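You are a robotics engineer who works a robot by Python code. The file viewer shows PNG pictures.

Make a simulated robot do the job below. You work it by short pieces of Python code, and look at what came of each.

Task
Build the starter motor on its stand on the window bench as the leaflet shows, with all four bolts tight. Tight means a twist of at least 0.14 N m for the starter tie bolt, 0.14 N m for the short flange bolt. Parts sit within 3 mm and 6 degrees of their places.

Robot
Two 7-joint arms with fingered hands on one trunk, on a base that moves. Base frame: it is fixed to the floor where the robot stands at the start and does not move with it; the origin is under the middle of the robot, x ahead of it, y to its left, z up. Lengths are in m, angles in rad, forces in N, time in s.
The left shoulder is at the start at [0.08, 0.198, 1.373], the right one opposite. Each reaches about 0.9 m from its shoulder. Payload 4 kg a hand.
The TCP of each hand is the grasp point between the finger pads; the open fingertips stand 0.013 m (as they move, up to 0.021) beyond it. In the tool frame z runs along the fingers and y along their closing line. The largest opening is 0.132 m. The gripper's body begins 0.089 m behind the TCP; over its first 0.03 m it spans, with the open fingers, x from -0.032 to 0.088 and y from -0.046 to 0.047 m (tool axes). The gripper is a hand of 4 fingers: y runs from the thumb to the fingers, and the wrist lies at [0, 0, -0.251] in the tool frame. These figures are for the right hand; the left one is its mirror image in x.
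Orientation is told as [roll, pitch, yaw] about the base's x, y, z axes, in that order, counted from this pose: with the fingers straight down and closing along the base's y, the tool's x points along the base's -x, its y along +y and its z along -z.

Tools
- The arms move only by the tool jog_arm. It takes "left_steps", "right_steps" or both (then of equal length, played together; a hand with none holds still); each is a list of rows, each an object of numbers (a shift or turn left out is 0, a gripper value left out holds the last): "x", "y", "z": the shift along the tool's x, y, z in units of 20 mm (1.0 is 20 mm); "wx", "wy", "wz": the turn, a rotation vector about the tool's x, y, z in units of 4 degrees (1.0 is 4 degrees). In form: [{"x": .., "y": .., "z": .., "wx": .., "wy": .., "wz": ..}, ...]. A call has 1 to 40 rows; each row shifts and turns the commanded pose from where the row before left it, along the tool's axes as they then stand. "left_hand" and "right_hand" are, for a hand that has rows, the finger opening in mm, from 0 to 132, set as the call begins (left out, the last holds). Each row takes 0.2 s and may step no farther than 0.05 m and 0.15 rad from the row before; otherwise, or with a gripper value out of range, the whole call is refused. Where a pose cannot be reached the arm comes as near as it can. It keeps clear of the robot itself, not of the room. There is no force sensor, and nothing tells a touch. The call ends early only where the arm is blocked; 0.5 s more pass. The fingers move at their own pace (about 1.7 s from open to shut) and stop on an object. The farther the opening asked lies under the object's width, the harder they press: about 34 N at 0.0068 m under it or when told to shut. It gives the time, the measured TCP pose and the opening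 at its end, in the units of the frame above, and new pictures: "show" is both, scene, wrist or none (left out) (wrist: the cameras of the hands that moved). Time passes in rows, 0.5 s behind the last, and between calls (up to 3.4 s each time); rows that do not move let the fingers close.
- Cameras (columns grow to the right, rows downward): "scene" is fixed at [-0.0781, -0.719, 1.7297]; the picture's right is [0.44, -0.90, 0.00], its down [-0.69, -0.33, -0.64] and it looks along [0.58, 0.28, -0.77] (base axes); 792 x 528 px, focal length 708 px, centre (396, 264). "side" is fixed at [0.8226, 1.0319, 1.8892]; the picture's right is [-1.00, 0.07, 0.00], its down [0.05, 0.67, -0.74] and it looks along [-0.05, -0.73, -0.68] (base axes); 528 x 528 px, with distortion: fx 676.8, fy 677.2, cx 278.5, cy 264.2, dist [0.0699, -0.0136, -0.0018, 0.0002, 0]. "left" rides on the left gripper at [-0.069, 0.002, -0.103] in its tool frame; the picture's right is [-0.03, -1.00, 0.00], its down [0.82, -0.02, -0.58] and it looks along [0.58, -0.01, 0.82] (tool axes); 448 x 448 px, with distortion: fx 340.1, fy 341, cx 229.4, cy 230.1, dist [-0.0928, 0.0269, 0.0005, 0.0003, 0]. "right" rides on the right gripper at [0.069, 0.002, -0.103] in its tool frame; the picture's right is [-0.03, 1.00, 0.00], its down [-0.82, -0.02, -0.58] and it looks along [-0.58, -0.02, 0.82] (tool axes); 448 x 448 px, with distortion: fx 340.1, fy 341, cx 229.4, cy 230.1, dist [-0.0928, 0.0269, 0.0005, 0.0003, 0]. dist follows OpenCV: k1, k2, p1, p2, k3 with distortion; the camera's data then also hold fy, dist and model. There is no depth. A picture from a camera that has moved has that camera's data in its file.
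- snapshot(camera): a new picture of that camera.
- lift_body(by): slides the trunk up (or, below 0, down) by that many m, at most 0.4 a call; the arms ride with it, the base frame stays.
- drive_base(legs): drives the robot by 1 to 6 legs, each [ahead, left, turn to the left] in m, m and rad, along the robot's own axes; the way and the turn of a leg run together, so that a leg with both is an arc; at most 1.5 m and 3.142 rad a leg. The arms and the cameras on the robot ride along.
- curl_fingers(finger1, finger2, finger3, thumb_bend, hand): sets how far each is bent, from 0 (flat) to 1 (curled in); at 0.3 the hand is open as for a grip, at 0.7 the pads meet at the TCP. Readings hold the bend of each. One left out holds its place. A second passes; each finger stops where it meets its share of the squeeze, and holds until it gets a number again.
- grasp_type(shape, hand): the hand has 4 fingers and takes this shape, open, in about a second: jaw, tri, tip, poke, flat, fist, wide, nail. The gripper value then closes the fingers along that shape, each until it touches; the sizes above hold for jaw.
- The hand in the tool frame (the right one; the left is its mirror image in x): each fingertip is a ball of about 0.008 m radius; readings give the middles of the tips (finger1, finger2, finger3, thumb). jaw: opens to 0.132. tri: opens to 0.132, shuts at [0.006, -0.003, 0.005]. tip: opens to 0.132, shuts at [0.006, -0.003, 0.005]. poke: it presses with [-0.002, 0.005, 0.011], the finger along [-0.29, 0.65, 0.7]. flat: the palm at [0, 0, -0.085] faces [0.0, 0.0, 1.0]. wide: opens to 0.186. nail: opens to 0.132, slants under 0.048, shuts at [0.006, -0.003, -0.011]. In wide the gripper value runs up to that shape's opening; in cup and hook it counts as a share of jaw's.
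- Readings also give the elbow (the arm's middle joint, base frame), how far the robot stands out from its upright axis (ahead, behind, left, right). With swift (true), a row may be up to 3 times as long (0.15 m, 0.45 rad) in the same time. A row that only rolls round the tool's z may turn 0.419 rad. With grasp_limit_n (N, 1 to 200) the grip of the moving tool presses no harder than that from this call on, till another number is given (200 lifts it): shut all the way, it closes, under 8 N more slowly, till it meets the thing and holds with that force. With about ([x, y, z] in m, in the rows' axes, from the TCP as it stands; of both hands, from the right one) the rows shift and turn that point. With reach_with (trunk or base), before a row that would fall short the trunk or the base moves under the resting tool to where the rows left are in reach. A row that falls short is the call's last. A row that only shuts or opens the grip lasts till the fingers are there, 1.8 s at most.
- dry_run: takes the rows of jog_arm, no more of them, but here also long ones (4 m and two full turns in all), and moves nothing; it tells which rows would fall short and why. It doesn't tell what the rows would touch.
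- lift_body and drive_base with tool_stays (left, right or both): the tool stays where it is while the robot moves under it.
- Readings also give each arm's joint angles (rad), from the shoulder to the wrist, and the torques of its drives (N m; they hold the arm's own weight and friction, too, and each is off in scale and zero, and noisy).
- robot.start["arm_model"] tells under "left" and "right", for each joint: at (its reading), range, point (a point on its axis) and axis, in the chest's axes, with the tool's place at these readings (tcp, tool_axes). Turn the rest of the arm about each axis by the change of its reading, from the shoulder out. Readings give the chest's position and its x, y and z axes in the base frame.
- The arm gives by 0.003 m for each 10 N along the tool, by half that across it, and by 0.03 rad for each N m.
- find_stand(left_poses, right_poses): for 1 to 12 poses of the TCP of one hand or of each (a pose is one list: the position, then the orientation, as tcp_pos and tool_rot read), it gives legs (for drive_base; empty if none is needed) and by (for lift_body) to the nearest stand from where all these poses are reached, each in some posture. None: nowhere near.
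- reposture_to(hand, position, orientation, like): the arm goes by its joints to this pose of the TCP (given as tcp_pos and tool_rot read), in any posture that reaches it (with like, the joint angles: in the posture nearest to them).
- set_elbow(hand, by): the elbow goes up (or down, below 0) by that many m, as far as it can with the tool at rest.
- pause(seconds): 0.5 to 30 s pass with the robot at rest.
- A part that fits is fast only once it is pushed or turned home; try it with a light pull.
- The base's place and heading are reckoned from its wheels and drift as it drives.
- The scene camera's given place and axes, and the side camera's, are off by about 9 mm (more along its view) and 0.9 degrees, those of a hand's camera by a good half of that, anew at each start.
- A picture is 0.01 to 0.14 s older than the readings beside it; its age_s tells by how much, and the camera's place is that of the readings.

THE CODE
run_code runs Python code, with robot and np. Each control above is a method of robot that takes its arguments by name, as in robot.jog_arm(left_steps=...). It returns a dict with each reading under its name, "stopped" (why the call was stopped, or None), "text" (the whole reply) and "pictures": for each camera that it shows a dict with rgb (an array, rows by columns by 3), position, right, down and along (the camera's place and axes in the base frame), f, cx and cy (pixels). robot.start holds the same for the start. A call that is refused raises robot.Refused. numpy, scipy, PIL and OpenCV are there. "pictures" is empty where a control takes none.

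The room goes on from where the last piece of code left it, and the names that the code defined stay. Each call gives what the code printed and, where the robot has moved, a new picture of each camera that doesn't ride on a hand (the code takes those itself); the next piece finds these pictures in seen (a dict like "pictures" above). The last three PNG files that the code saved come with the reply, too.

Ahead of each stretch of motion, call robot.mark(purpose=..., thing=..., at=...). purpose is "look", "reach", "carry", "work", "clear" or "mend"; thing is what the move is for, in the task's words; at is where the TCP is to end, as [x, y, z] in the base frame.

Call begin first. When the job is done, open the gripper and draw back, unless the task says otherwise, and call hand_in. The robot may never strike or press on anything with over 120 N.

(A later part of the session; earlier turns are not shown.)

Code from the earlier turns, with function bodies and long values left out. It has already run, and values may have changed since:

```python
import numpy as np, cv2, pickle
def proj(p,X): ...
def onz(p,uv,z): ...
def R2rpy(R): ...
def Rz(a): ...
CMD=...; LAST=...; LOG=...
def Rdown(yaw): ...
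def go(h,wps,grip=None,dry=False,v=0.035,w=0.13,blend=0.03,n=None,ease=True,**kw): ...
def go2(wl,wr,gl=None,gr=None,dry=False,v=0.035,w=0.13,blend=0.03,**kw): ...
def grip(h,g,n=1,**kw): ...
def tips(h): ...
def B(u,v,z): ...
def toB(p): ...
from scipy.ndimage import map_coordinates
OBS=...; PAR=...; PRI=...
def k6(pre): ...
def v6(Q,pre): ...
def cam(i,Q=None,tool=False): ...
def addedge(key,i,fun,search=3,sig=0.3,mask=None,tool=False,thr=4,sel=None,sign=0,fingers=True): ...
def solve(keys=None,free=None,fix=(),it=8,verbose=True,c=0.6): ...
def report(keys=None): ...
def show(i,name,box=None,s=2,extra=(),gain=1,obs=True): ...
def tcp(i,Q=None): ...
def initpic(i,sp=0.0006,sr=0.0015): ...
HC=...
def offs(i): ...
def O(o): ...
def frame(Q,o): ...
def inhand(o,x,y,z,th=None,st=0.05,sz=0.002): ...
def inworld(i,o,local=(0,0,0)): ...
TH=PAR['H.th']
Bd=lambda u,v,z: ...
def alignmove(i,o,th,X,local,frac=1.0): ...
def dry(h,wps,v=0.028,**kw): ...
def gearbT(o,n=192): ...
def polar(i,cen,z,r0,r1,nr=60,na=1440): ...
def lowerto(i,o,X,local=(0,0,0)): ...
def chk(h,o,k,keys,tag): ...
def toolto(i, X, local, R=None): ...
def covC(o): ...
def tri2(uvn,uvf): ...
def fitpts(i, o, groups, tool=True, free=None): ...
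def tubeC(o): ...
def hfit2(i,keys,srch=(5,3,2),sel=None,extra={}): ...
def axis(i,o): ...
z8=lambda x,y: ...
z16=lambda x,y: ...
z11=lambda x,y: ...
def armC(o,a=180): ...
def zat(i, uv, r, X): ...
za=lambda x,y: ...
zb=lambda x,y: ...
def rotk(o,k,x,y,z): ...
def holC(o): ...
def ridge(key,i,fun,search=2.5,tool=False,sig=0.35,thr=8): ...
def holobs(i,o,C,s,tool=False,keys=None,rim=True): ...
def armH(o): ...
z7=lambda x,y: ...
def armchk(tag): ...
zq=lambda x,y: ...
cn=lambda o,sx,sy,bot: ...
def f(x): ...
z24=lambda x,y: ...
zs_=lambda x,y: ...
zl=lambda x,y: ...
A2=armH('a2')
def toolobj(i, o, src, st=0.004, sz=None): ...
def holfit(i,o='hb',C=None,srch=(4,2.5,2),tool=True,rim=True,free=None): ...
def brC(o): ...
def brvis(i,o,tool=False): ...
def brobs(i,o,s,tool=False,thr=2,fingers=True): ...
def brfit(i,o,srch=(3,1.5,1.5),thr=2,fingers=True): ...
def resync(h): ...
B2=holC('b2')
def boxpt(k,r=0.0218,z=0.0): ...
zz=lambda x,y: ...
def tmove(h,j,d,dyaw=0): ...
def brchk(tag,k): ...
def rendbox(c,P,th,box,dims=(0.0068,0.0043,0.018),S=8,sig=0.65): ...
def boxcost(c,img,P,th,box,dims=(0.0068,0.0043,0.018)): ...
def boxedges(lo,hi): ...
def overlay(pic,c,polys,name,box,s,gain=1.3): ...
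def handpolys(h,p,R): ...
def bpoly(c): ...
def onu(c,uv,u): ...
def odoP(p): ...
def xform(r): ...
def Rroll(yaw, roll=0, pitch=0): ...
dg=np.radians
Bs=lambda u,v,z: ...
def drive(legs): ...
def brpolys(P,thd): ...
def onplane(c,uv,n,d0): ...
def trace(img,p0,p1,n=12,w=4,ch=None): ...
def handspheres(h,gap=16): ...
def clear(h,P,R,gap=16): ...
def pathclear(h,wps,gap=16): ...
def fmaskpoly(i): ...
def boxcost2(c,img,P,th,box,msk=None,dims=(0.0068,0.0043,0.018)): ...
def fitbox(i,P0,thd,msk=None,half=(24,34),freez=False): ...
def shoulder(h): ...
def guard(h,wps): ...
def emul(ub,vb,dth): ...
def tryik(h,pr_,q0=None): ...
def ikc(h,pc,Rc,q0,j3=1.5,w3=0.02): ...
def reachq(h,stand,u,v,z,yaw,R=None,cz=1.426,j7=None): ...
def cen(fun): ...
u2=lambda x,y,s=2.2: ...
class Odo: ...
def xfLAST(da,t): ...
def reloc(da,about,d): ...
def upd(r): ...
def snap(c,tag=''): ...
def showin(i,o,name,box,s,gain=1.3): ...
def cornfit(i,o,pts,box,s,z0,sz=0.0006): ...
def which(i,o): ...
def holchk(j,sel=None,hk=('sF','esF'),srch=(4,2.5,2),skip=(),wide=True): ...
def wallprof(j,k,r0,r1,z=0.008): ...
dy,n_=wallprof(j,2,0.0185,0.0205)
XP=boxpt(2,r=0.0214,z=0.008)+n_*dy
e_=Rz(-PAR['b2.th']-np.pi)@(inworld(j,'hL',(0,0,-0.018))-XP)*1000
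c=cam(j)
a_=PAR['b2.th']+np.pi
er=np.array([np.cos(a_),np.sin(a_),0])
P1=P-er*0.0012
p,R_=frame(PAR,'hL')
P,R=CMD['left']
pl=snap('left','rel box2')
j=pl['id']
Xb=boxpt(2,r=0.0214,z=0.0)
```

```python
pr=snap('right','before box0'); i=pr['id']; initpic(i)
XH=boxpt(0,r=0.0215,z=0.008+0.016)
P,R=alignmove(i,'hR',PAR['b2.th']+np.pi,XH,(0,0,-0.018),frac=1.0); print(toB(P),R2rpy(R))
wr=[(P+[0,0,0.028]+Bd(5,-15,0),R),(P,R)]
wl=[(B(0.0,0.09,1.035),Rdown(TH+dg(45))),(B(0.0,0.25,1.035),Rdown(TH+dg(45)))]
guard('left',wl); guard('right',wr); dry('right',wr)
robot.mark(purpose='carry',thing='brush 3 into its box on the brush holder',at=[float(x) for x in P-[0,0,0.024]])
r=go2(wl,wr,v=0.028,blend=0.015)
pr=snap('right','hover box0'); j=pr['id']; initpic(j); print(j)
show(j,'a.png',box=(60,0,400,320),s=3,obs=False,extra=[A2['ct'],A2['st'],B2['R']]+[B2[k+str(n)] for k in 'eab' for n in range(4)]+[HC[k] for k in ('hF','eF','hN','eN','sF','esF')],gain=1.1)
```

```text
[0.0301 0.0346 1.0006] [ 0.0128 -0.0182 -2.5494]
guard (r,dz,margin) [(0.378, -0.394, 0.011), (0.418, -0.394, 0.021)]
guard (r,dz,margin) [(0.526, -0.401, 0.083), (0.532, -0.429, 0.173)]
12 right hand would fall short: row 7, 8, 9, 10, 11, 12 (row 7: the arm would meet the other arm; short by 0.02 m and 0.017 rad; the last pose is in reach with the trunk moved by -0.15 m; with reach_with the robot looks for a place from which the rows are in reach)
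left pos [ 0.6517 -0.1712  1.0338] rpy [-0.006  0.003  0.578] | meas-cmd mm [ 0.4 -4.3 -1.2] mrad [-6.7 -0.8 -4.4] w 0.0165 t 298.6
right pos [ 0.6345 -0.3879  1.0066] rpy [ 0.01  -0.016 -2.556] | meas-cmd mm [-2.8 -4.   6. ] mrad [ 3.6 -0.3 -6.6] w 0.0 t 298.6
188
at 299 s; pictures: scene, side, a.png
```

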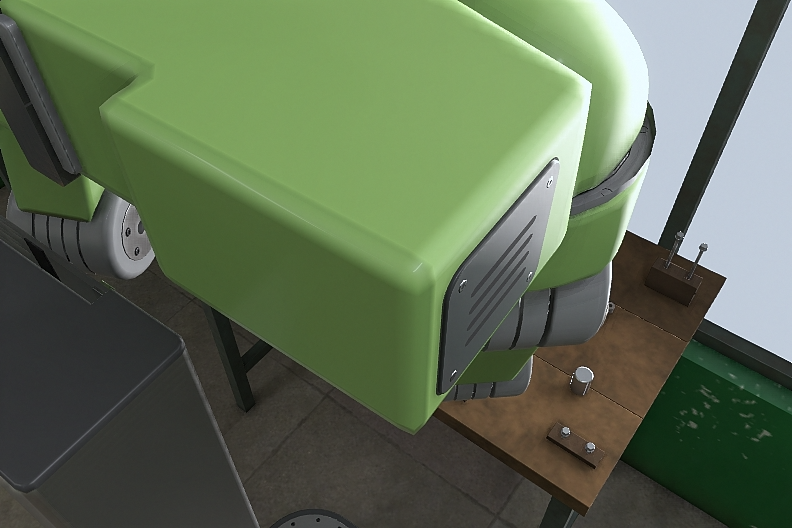

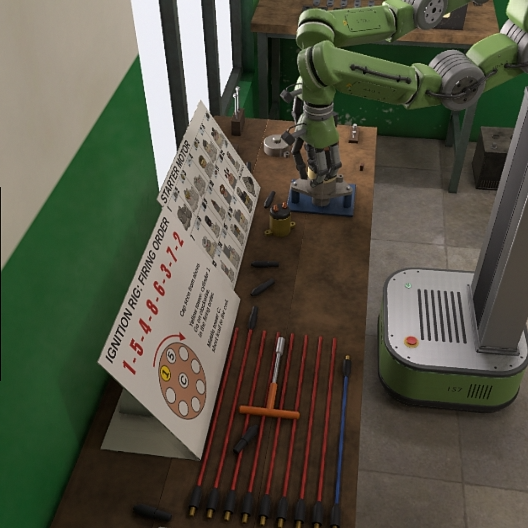

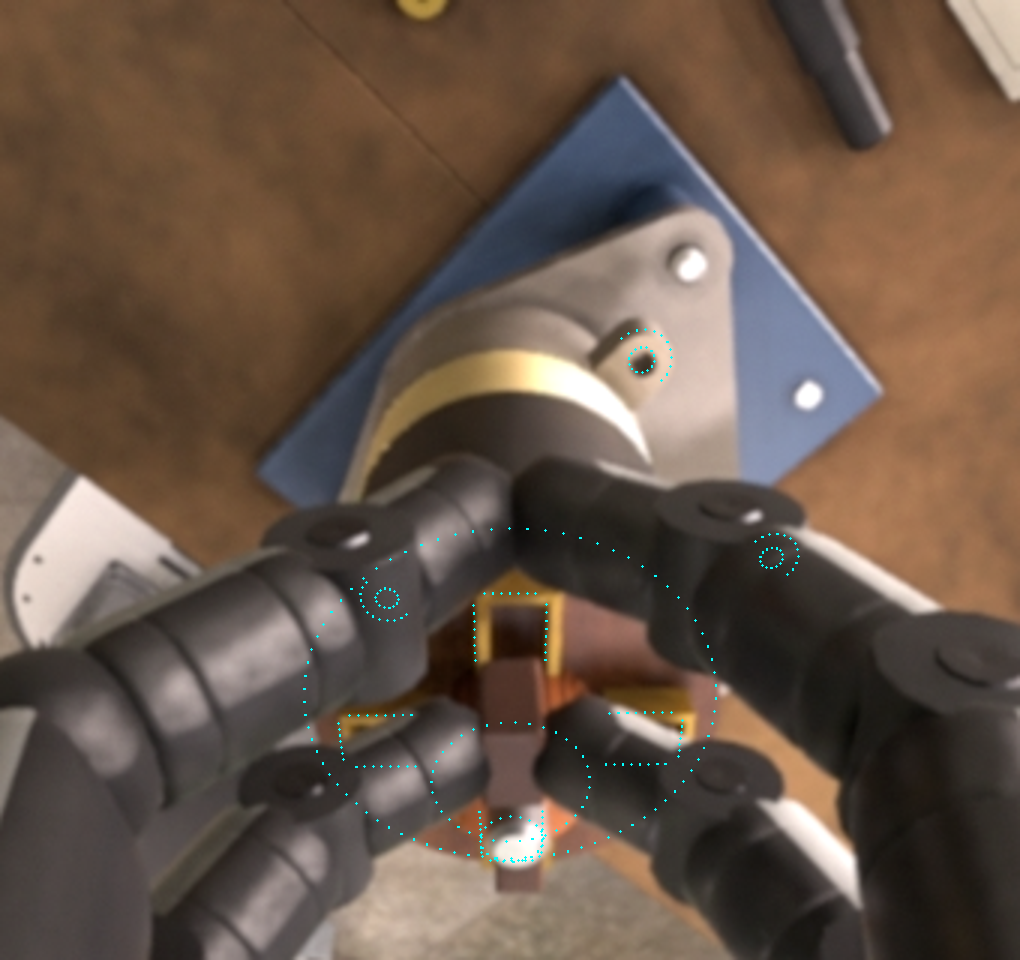

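```python
def boxchk(j,k,hk,o='hR',r0=0.024,r1=0.029,sel=lambda uv:uv[:,1]<156,st=True):
    initpic(j)
    for n,s_ in zip(k6('p%d'%j),[0.0015]*3+[0.0015,0.0015,0.005]): PRI[n]=(0.0,s_)
    for s in (5,2.5,2):
        for kk in hk: addedge(kk,j,HC[kk],search=s,sel=sel)
        if st: addedge('a2st',j,A2['st'],search=s,thr=3,fingers=False)
        ks=[q for q in OBS if q[1]==j and not OBS[q]['tool']]; solve(ks,free=['p%d'%j],verbose=False)
    report(ks); print('corr',v6(PAR,'p%d'%j)*1000,'off',offs(j)[0]*1000,offs(j)[1]*1000)
    dy,n_=wallprof(j,k,r0,r1); XP=boxpt(k,r=0.0215,z=0.008)+n_*dy
    # end wall
    c=cam(j); img=LOG[j]['rgb'].astype(float); a=PAR['b2.th']+k*np.pi/2; e=np.array([np.cos(a),np.sin(a),0]); rs=np.arange(24,34,0.1)/1000; prof=0
    for y in np.linspace(-0.003,0.003,7):
        uv=np.array(proj(c,O('b2')+[0,0,0.008]+n_*(y+dy)+rs[:,None]*e)); prof=prof+map_coordinates(img[...,1]+img[...,0]*0.3-img[...,2]*1.3,[uv[:,1],uv[:,0]],order=1)/7
    th_=(prof[:25].mean()+prof.max())/2; print('end wall inner r %.2f'%(rs[np.argmax(prof>th_)]*1000))
    print('bottom - pocket',Rz(-a)@(inworld(j,o,(0,0,-0.018))-XP)*1000,'axis',axis(j,o)); return XP
XP=boxchk(j,0,('hF','eF'))
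show(j,'a.png',box=(180,100,300,310),s=4.5,gain=1.4)
showin(j,'hR','b.png',(195,185,265,290),8,1.5)
```

```text
hF@188:0.70/14 eF@188:0.32/11 a2st@188:0.39/20
corr [ 0.673   1.3666  0.3002 -1.3042 -0.8372 -4.3713] off [-0.9816 -3.0616  6.4192] [ 2.731  -0.9394 -9.0843]
box 0 walls [[-8.0, -5.4], [4.0, 6.6]] centre -0.70
end wall inner r 29.40
bottom - pocket [ 2.6168  1.5448 18.0425] axis [-0.0013  0.0044  1.    ]
at 299 s; pictures: a.png, b.png
```

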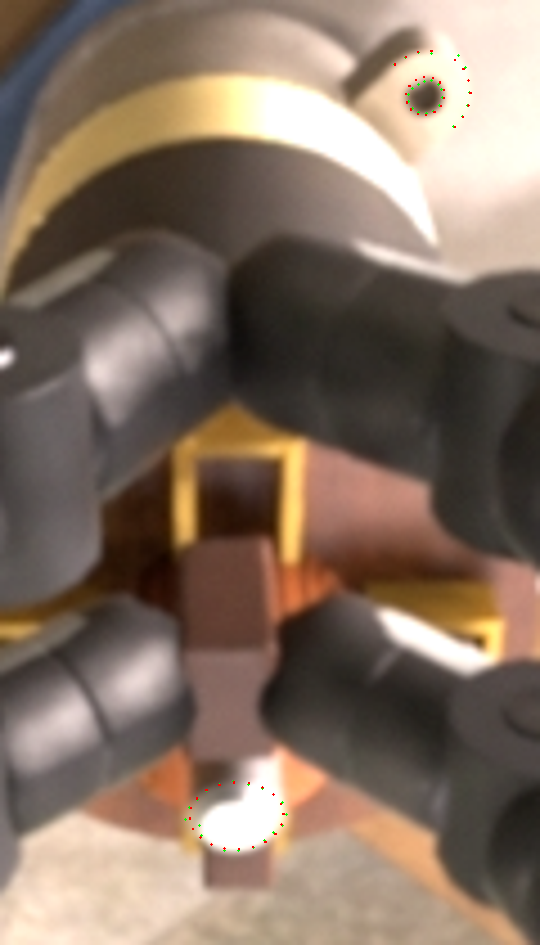

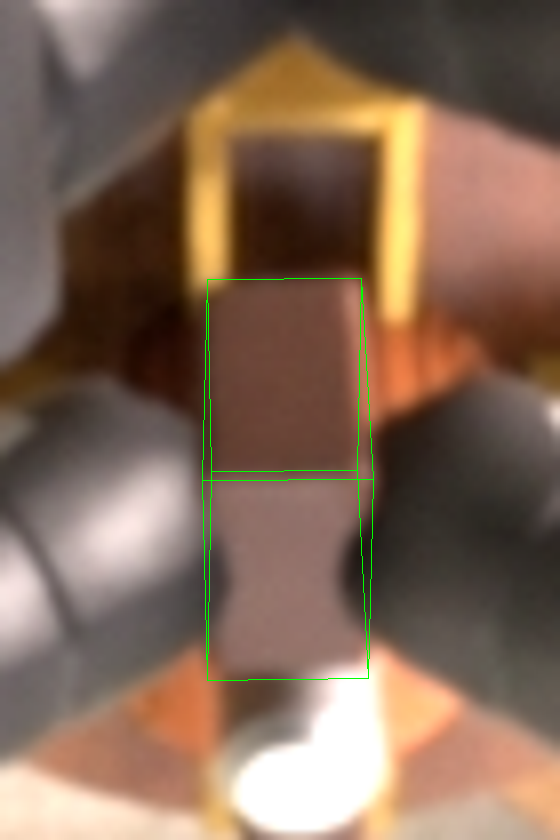

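```python
P,R=alignmove(j,'hR',PAR['b2.th']+np.pi,XP+[0,0,0.0025],(0,0,-0.018),frac=0.6)
r=go('right',[(P+[0,0,0.0125],R),(P,R)],v=0.005,blend=0.002)
pr=snap('right','over box0'); j=pr['id']
XP=boxchk(j,0,('hF','eF'),r0=0.0265,r1=0.030)
showin(j,'hR','b.png',(190,185,270,310),7,1.5)
```

```text
right pos [ 0.6329 -0.3902  0.9919] rpy [ 0.004 -0.015 -2.544] | meas-cmd mm [-3.1 -3.6  6.8] mrad [6.4 2.1 0.6] w 0.0 t 299.9
hF@189:0.74/14 eF@189:0.25/10 a2st@189:0.35/19
corr [ 0.8349  0.5863 -0.1275 -0.579  -0.2195 -1.7438] off [-1.2521 -3.9793  6.9958] [ 7.4215  1.867  -0.6151]
box 0 walls [[-7.9, -5.4], [3.7, 6.4]] centre -0.80
end wall inner r 30.10
bottom - pocket [-0.7201 -0.571   3.068 ] axis [ 0.0031 -0.0023  1.    ]
at 300 s; pictures: scene, side, b.png
```

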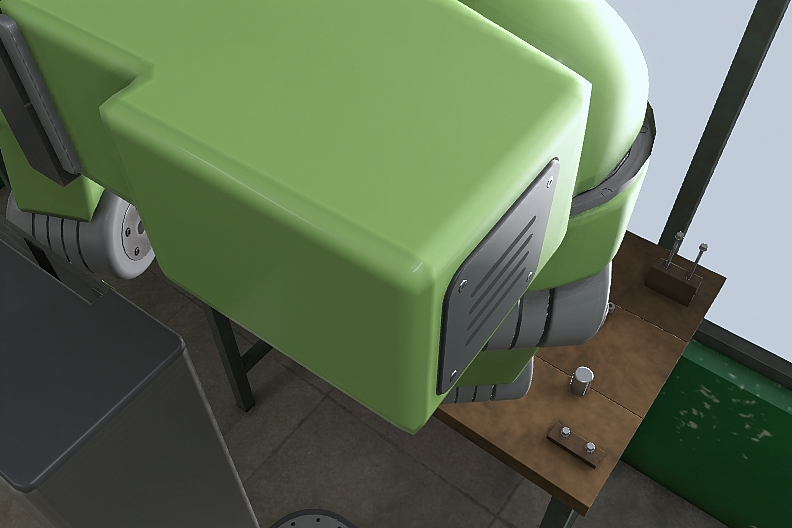

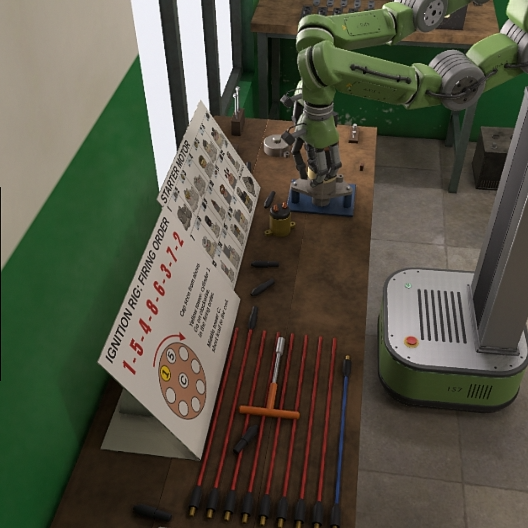

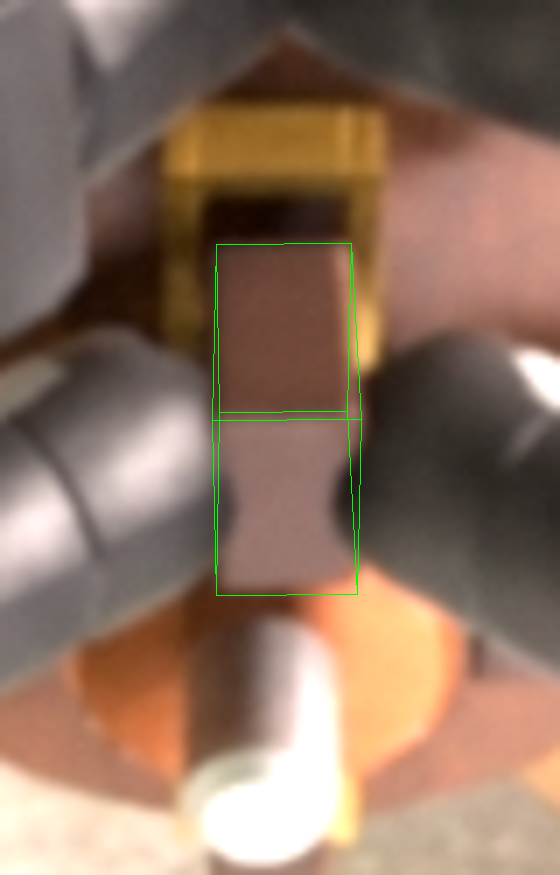

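```python
P=lowerto(j,'hR',XP+[0,0,0.001],(0,0,-0.018))+Rz(PAR['b2.th'])@np.array([0.0002,0,0]); R=CMD['right'][1]
r=go('right',[(P,R)],n=2)
pr=snap('right','over box0 b'); j=pr['id']
XP=boxchk(j,0,('hF','eF'),r0=0.0275,r1=0.031)
e_=Rz(-PAR['b2.th'])@(inworld(j,'hR',(0,0,-0.018))-XP)*1000
showin(j,'hR','b.png',(190,185,270,310),7,1.5)
if abs(e_[1])<0.35 and abs(e_[0])<0.8:
    r=go('right',[(P-[0,0,(e_[2]+7.2)/1000],R)],v=0.002); tips('right'); print(LAST['right_joint torques'])
    pr=snap('right','in box0'); j=pr['id']; XP2=boxchk(j,0,('hF','eF'),r0=0.0295,r1=0.031); showin(j,'hR','c.png',(190,185,270,310),7,1.5)
```

```text
right pos [ 0.6332 -0.3899  0.9896] rpy [ 0.004 -0.017 -2.546] | meas-cmd mm [-3.2 -4.3  6.6] mrad [ 5.3  3.7 -1.4] w 0.0 t 300.5
hF@190:0.80/14 eF@190:0.24/10 a2st@190:0.37/18
corr [ 0.8156  0.4465  0.4318 -0.1752 -0.173  -0.1231] off [-1.3608 -4.2689  6.47  ] [ 5.5713  3.7166 -0.3585]
box 0 walls [[-7.6, -3.0], [3.2, 5.8]] centre -0.40
end wall inner r 30.00
bottom - pocket [-0.1016 -0.5978  0.5238] axis [ 0.0045 -0.0001  1.    ]
at 301 s; pictures: scene, side, b.png
```

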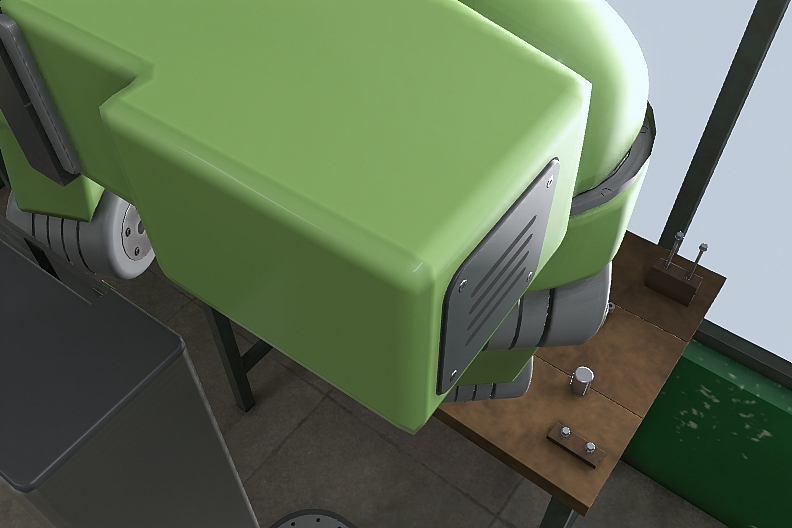

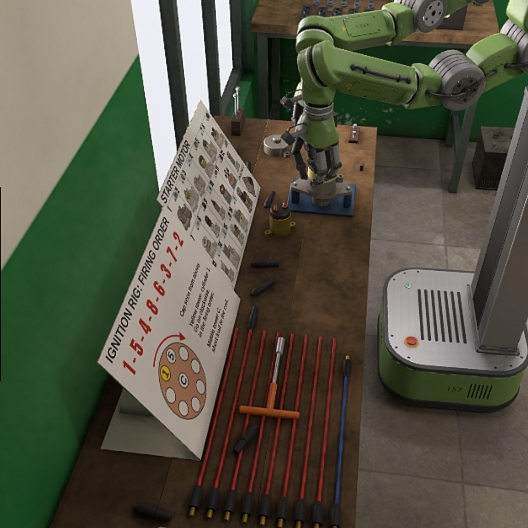

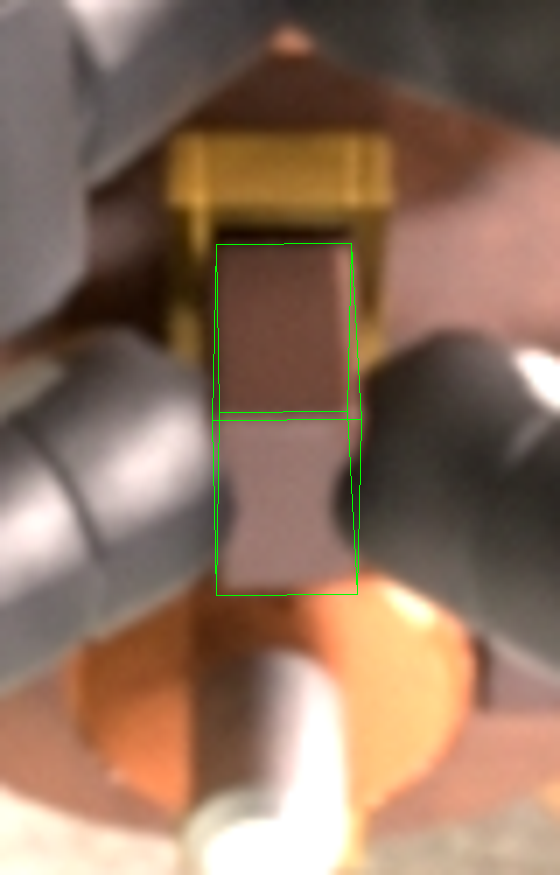

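```python
P,R=CMD['right']; n_=Rz(PAR['b2.th'])@np.array([0,1,0])
r=go('right',[(P-[0,0,0.0075]+n_*0.0002,R)],v=0.002); tips('right'); print(LAST['right_joint torques'])
pr=snap('right','in box0'); j=pr['id']; XP2=boxchk(j,0,('hF','eF'),r0=0.0295,r1=0.031); showin(j,'hR','c.png',(190,185,270,310),7,1.5)
```

```text
right pos [ 0.6343 -0.3889  0.9814] rpy [ 0.002 -0.015 -2.546] | meas-cmd mm [-2.  -3.4  5.9] mrad [ 8.   3.2 -1.4] w 0.0 t 301.8
tips [[18.2, 6.2, 3.4], [-18.0, 9.9, 5.2], [-18.2, -9.8, 4.7], [18.2, -5.6, 4.5]] [0.71, 0.69, 0.69, 0.7] jaw
[0.12, 17.74, 11.76, 6.03, 0.08, 0.05, 0.03]
hF@191:0.59/14 eF@191:0.25/11 a2st@191:0.41/19
corr [ 0.736   0.3199  1.1225 -0.8421 -0.6977 -2.4359] off [-1.0218 -3.5062  6.7889] [ 7.6135  2.5318 -3.0878]
box 0 walls [[-7.7, -4.8], [2.1, 6.6]] centre -0.95
end wall inner r 30.50
bottom - pocket [ 0.642   0.6766 -6.6983] axis [ 0.0038 -0.0023  1.    ]
at 302 s; pictures: scene, side, c.png
```

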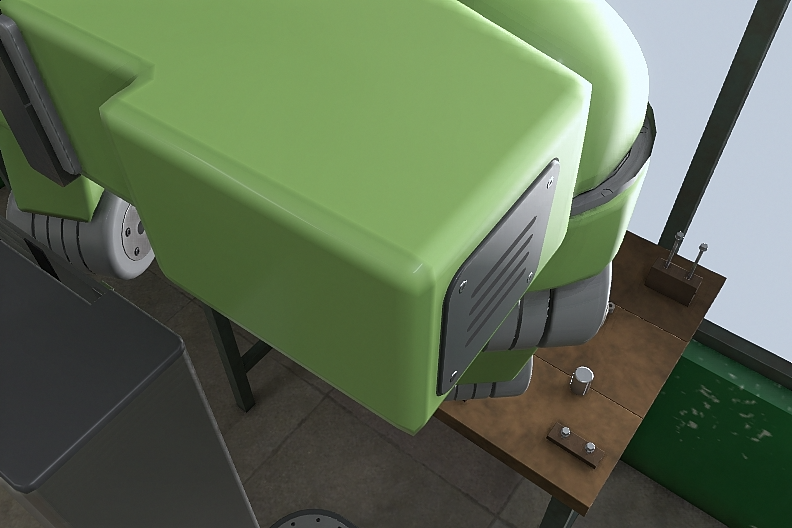

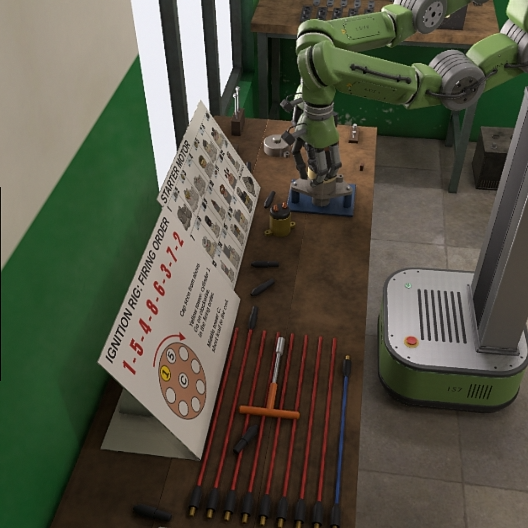

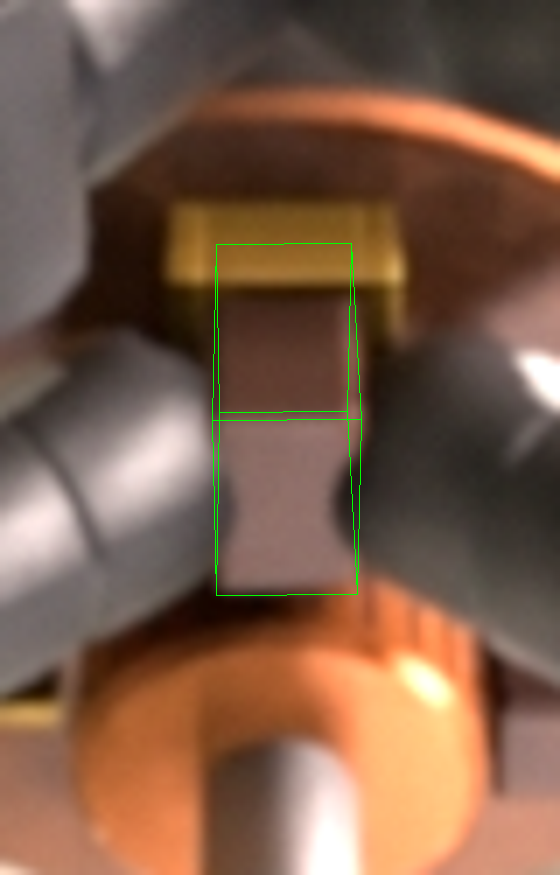

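```python
P,R=CMD['right']
robot.mark(purpose='clear',thing='brush 3',at=[float(x) for x in P+[0,0,0.045]])
grip('right',18,n=3)
r=go('right',[(P+[0,0,0.040],R)],v=0.013)
pr=snap('right','rel box0'); j=pr['id']; XP2=boxchk(j,0,('hF','eF'),r0=0.0295,r1=0.031)
Xb=boxpt(0,r=0.0214,z=0.0)
overlay(LOG[j],cam(j),[(e@Rz(PAR['b2.th']).T+Xb,(0,255,0)) for e in boxedges((-0.0068,-0.0043,0),(0.0068,0.0043,0.018))],'a.png',(150,140,320,300),5,1.3)
print(toB(O('k1')),np.degrees(PAR['k1.th']-TH))
resync('right')
K1=O('k1')*[1,1,0]+[0,0,0.7602]; thk=np.degrees(PAR['k1.th']-TH)%180
R1=Rdown(TH+dg(thk)); G1=K1+[0,0,0.0148]-R1@np.array([0.018,0,0.005]); print(toB(G1))
wr=[(B(0.02,-0.02,1.035),Rdown(TH+dg(200))),(B(0.0,-0.17,1.01),Rdown(TH+dg(140))),(B(-0.06,-0.19,0.89),R1),(G1+[0,0,0.03],R1)]
guard('right',wr); dry('right',wr+[(G1,R1)])
```

```text
right pos [ 0.6346 -0.3889  0.9811] rpy [ 0.004 -0.015 -2.546] | meas-cmd mm [-1.7 -3.4  5.6] mrad [ 6.4  2.1 -1.4] w 0.0195 t 303.2
tips [[18.0, 16.4, 4.8], [-18.0, 16.8, 5.3], [-17.5, -17.2, 4.4], [18.3, -16.8, 4.7]] [0.64, 0.65, 0.64, 0.64]
right pos [ 0.6348 -0.3904  1.0211] rpy [ 0.004 -0.015 -2.544] | meas-cmd mm [-1.5 -4.9  5.6] mrad [6.4 2.1 0.6] w 0.0195 t 304.7
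hF@192:0.67/14 eF@192:0.29/11 a2st@192:0.40/17
corr [ 0.0486  0.8771  0.9656 -0.6459 -0.0461 -2.3144] off [-0.8231 -4.8745  6.4359] [ 6.8447  2.6863 -1.579 ]
box 0 walls [[-7.4, -4.1], [3.4, 6.8]] centre -0.33
end wall inner r 29.90
bottom - pocket [ 0.0451 -1.2407 32.9594] axis [ 0.0038 -0.0015  1.    ]
[-0.1013 -0.1833  0.7789] 81.98789458999507
[-0.0988 -0.1654  0.78  ]
guard (r,dz,margin) [(0.487, -0.395, 0.13), (0.394, -0.42, 0.049), (0.331, -0.54, 0.037), (0.307, -0.62, 0.037)]
31 every row is in reach
at 305 s; pictures: scene, side, a.png
```

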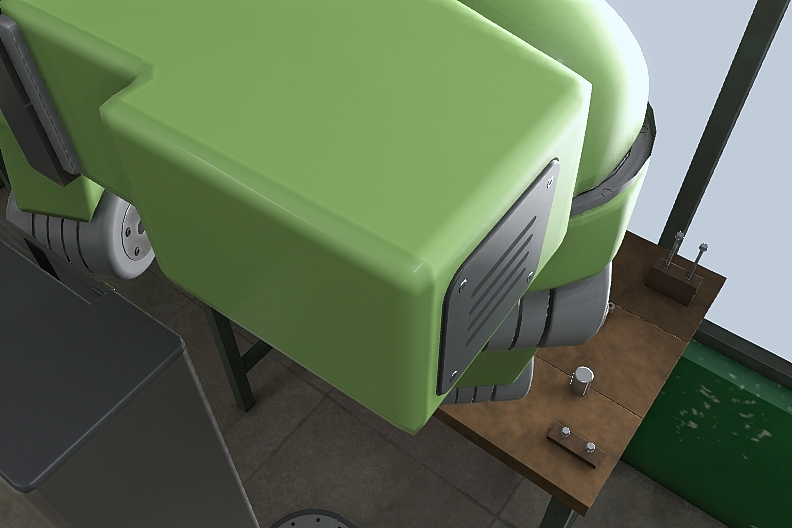

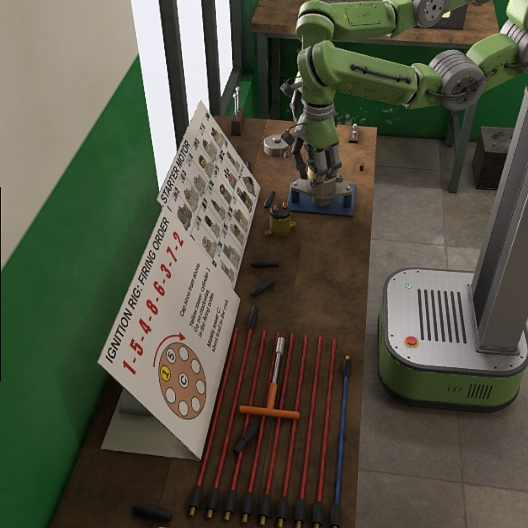

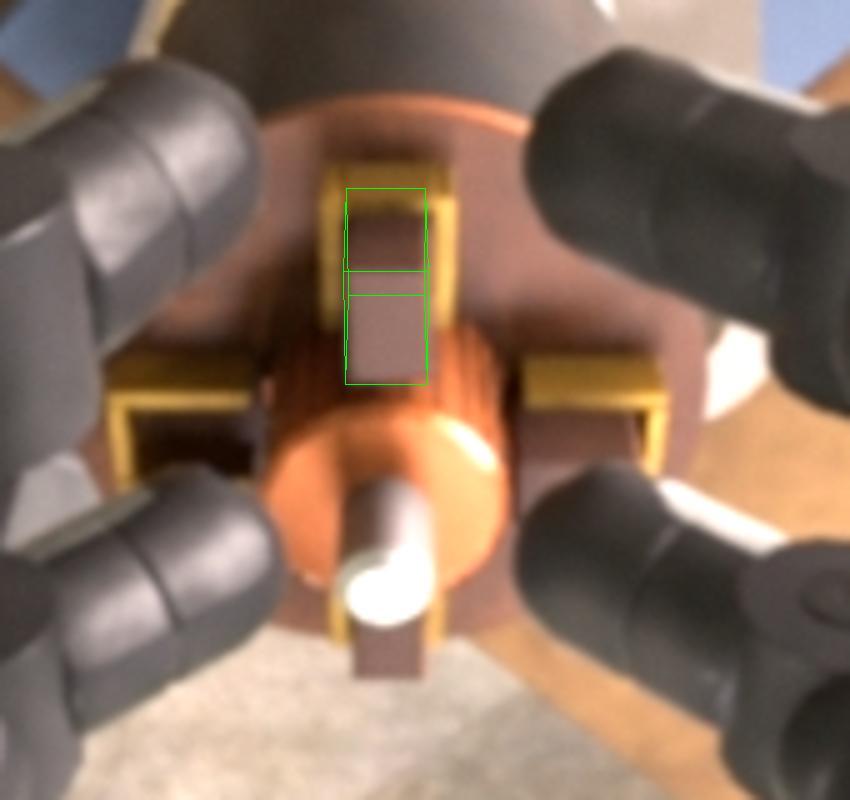

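```python
robot.mark(purpose='reach',thing='brush 1',at=[float(x) for x in G1])
r=go('right',wr,v=0.033,w=0.14,blend=0.04)
pr=snap('right','hover b1'); i=pr['id']; initpic(i); c=cam(i); tips('right')
overlay(LOG[i],c,brpolys(K1,thk),'a.png',(120,60,340,280),4,gain=1.3)
```

```text
right pos [ 0.4692 -0.55    0.8082] rpy [-0.004 -0.008  1.223] | meas-cmd mm [-1.5  3.9 -1.8] mrad [ 6.2 -6.5 -4.9] w 0.0195 t 310.4
tips [[18.0, 16.4, 4.8], [-18.0, 16.8, 5.3], [-17.5, -17.2, 4.4], [18.3, -16.8, 4.7]] [0.64, 0.65, 0.64, 0.64] jaw
at 310 s; pictures: scene, side, a.png
```

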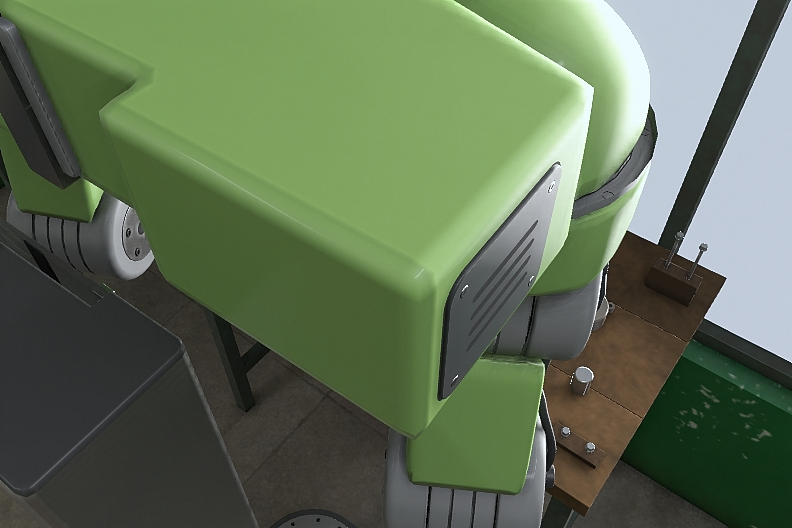

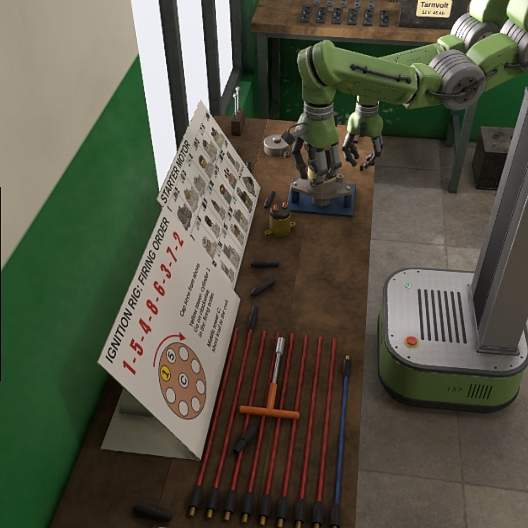

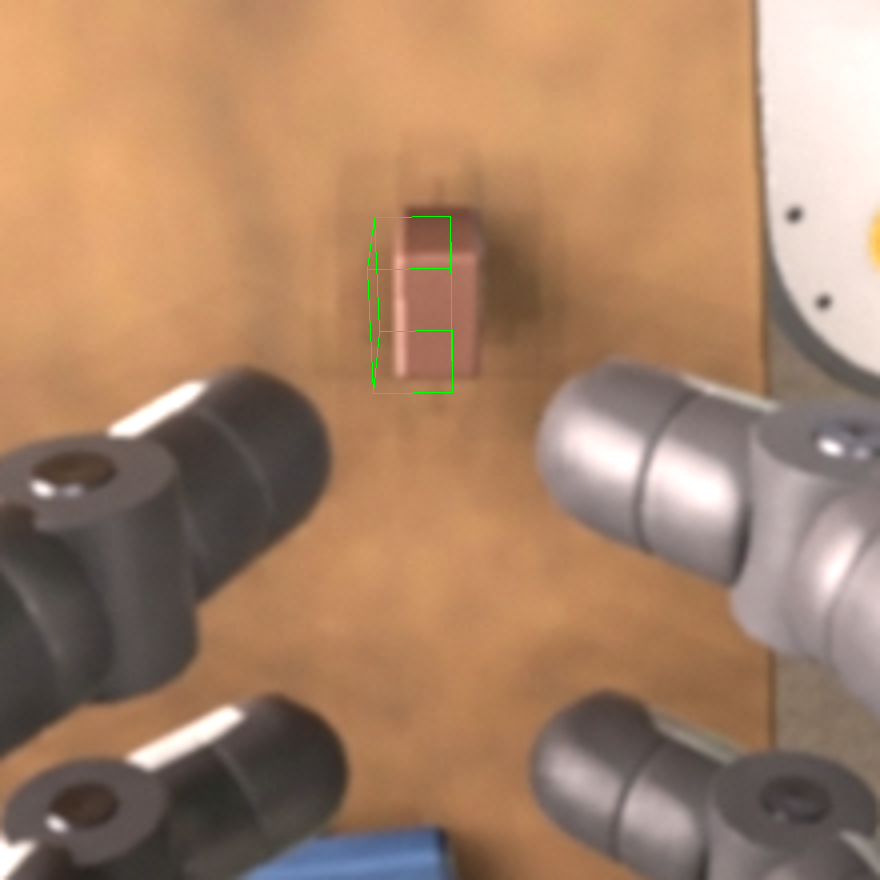

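```python
Kt=onz(c,np.array([438,316])/4-0.375+[120,60],0.7782); Kt[2]=0.7602
F1=fitbox(i,Kt,thk,half=(18,30)); print(toB(F1[0]),F1[1])
tp,tR=tcp(i); midN=np.array([0.0182,0.0002,0.0048])
d=(F1[0]+[0,0,0.0146])-(tp+tR@midN); print(d*1000)
P,R=CMD['right']; dy=dg(F1[1]-thk)*0.7+0.004
Rn=Rz(dy)@R; Pn=P+d+R@midN-Rn@midN
r=go('right',[(P+(Pn-P)*[1,1,0.35],Rn),(Pn,Rn)],v=0.008,blend=0.004)
pr=snap('right','at b1'); i=pr['id']; initpic(i); c=cam(i); print(LAST['right_joint torques'])
tp,tR=tcp(i); print('pair-mid rel brush',Rz(-TH-dg(F1[1]))@(tp+tR@midN-F1[0])*1000)
overlay(LOG[i],c,brpolys(*F1),'a.png',(150,100,310,260),5,gain=1.3)
```

```text
fit [ 0.3046 -0.0514 -0.9188] 0.5847602745093715
[-0.1041 -0.1845  0.7602] 78.31262139747119
[ -0.7191  -2.957  -29.0333]
right pos [ 0.4695 -0.5541  0.7794] rpy [ 0.001 -0.004  1.185] | meas-cmd mm [-1.2  3.  -1.6] mrad [ 4.1 -0.6 -2. ] w 0.0195 t 312.3
[-0.04, 7.36, 7.31, 6.32, 0.13, 0.02, 0.13]
pair-mid rel brush [ 0.8407 -1.1339 14.382 ]
at 312 s; pictures: scene, side, a.png
```

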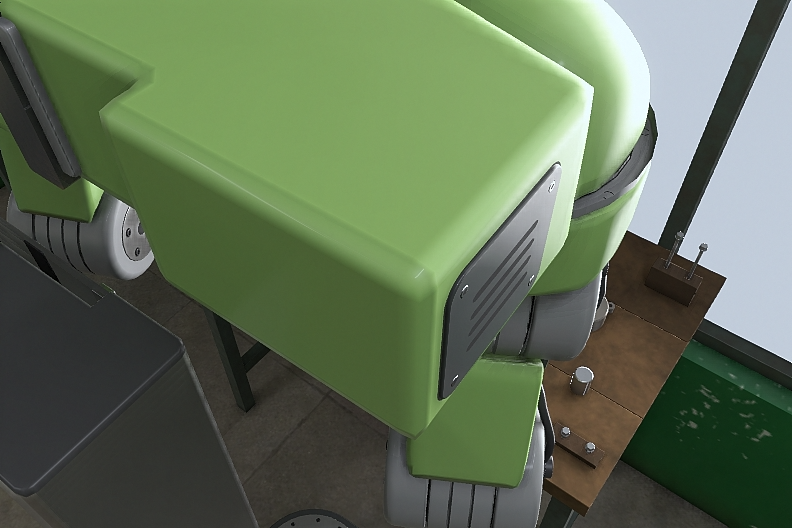

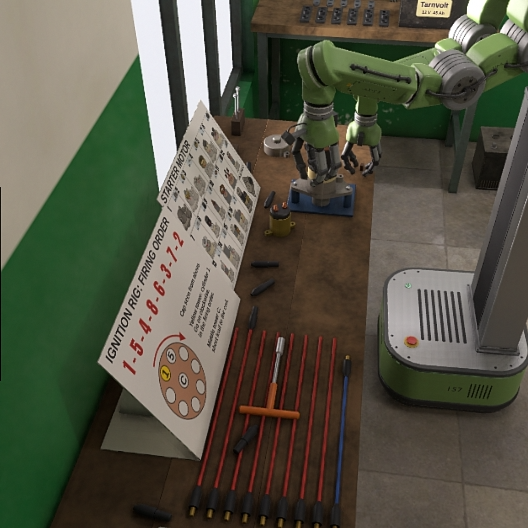

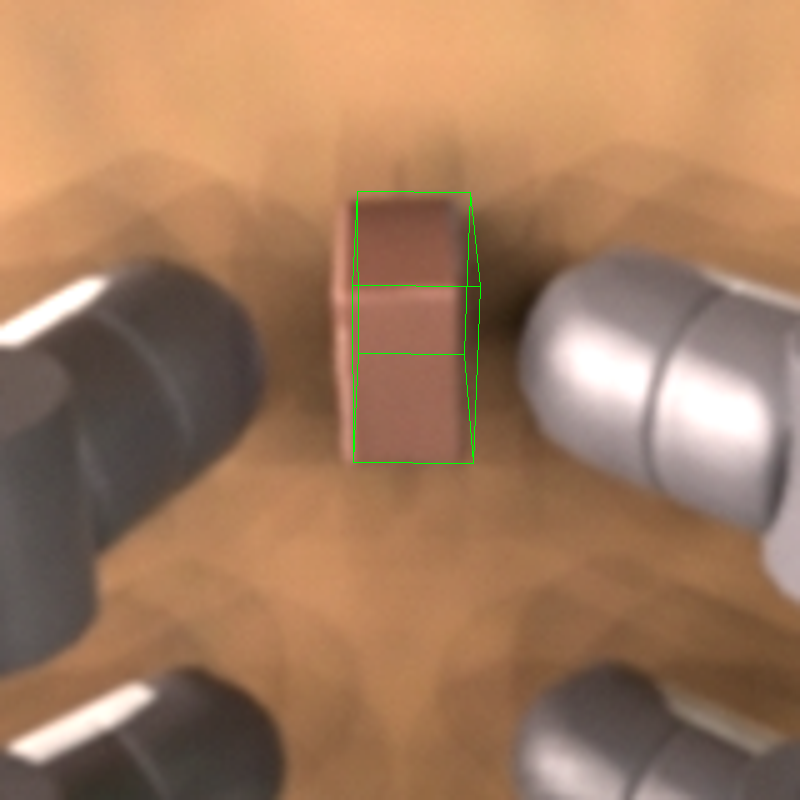

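```python
grip('right',0,n=7,grasp_limit_n=7)
pr=snap('right','closed b1'); i=pr['id']; initpic(i)
inhand('hN',0.0175,0.0003,0.0012,0.0,st=0.05,sz=0.001)
showin(i,'hN','a.png',(195,125,265,205),9,1.3); which(i,'hN')
```

```text
right pos [ 0.4695 -0.5541  0.7795] rpy [ 0.001 -0.004  1.185] | meas-cmd mm [-1.2  3.  -1.5] mrad [ 4.1 -0.6 -2. ] w 0.0038 t 314.3
tips [[18.2, 10.1, 4.1], [-17.9, 5.4, 4.2], [-18.5, -6.7, 3.0], [18.5, -10.1, 4.8]] [0.69, 0.71, 0.71, 0.68]
(-1, -1, 1) [218.1 141.9]; (-1, 1, 1) [240.4 141.7]; (1, -1, 1) [219. 174.]; (1, 1, 1) [240.2 173.8]; (-1, -1, 0) [216.7 161. ]; (-1, 1, 0) [241.9 160.7]; (1, -1, 0) [217.8 195.9]; (1, 1, 0) [241.5 195.7];
at 314 s; pictures: scene, side, a.png
```

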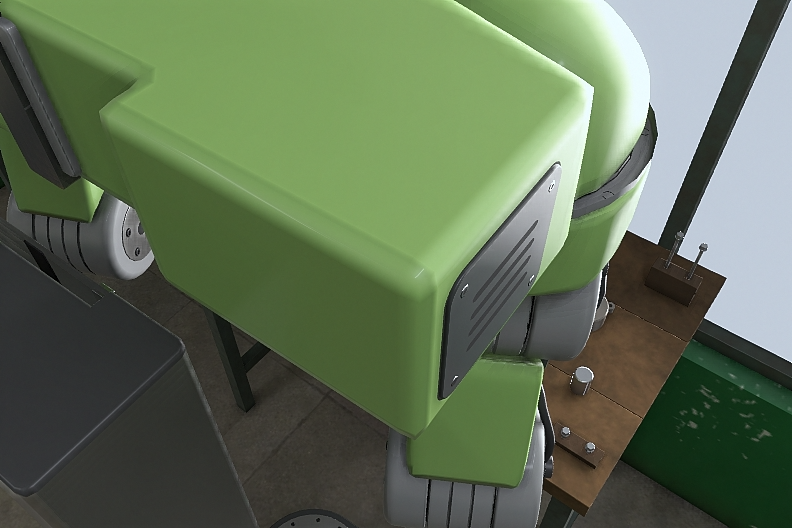

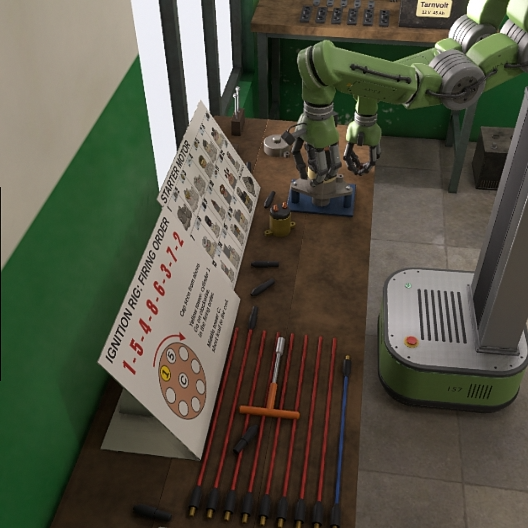

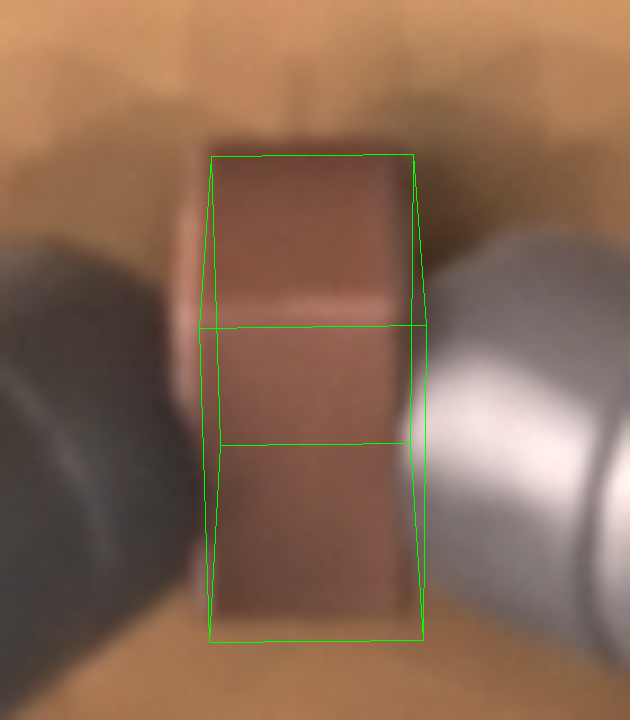

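```python
cornfit(i,'hN',[((-1,-1,1),(184,145)),((-1,1,1),(408,143)),((-1,-1,0),(172,308)),((-1,1,0),(425,305)),((1,-1,0),(192,618)),((1,1,0),(420,615))],np.array([195,125]),9,0.0012)
XH=boxpt(1,r=0.0215,z=0.008+0.016)
P,R=alignmove(i,'hN',PAR['b2.th']+np.pi/2,XH,(0,0,-0.018),frac=1.0); print(toB(P),R2rpy(R))
P0_,R0__=CMD['right']
wr=[(P0_+[0,0,0.03],R0__),(B(-0.05,-0.185,0.92),Rdown(TH+dg(90))),(B(-0.015,-0.13,1.035),Rdown(TH+dg(115))),(P+[0,0,0.03]+Bd(0,-8,0),R),(P,R)]
guard('right',wr); dry('right',wr)
robot.mark(purpose='carry',thing='brush 1 into the last box on the brush holder',at=[float(x) for x in P-[0,0,0.024]])
r=go('right',wr,v=0.028,blend=0.025)
pr=snap('right','hover box1'); j=pr['id']; initpic(j); print(j); tips('right')
show(j,'a.png',box=(60,0,400,300),s=3,obs=False,extra=[A2['ct'],A2['st'],B2['R']]+[B2[k+str(n)] for k in 'eab' for n in range(4)]+[HC[k] for k in ('sN','esN','sF','esF')],gain=1.1)
```

```text
hN [ 18.5  -0.2   1.1   5.4   9.5 -18.8] [ 2.1 -0.4 -2.  -0.7  2.4 -0.6 -2.2 -0.8  1.1  1.4 -1.3  1.2 -0.2  0.1  0.1 -0.4]
[-0.0272  0.0255  1.0049] [0.0092 0.0226 2.1495]
guard (r,dz,margin) [(0.307, -0.619, 0.042), (0.342, -0.51, 0.036), (0.398, -0.395, 0.037), (0.478, -0.395, 0.047), (0.484, -0.425, 0.122)]
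22 every row is in reach
right pos [ 0.5798 -0.3805  1.0058] rpy [0.003 0.017 2.144] | meas-cmd mm [0.4 0.8 0.9] mrad [ 8.1 -2.2 -5.4] w 0.0037 t 319.6
196
tips [[18.2, 10.1, 4.1], [-17.9, 5.4, 4.2], [-18.5, -6.7, 3.0], [18.5, -10.1, 4.8]] [0.69, 0.71, 0.71, 0.68] jaw
at 320 s; pictures: scene, side, a.png
```

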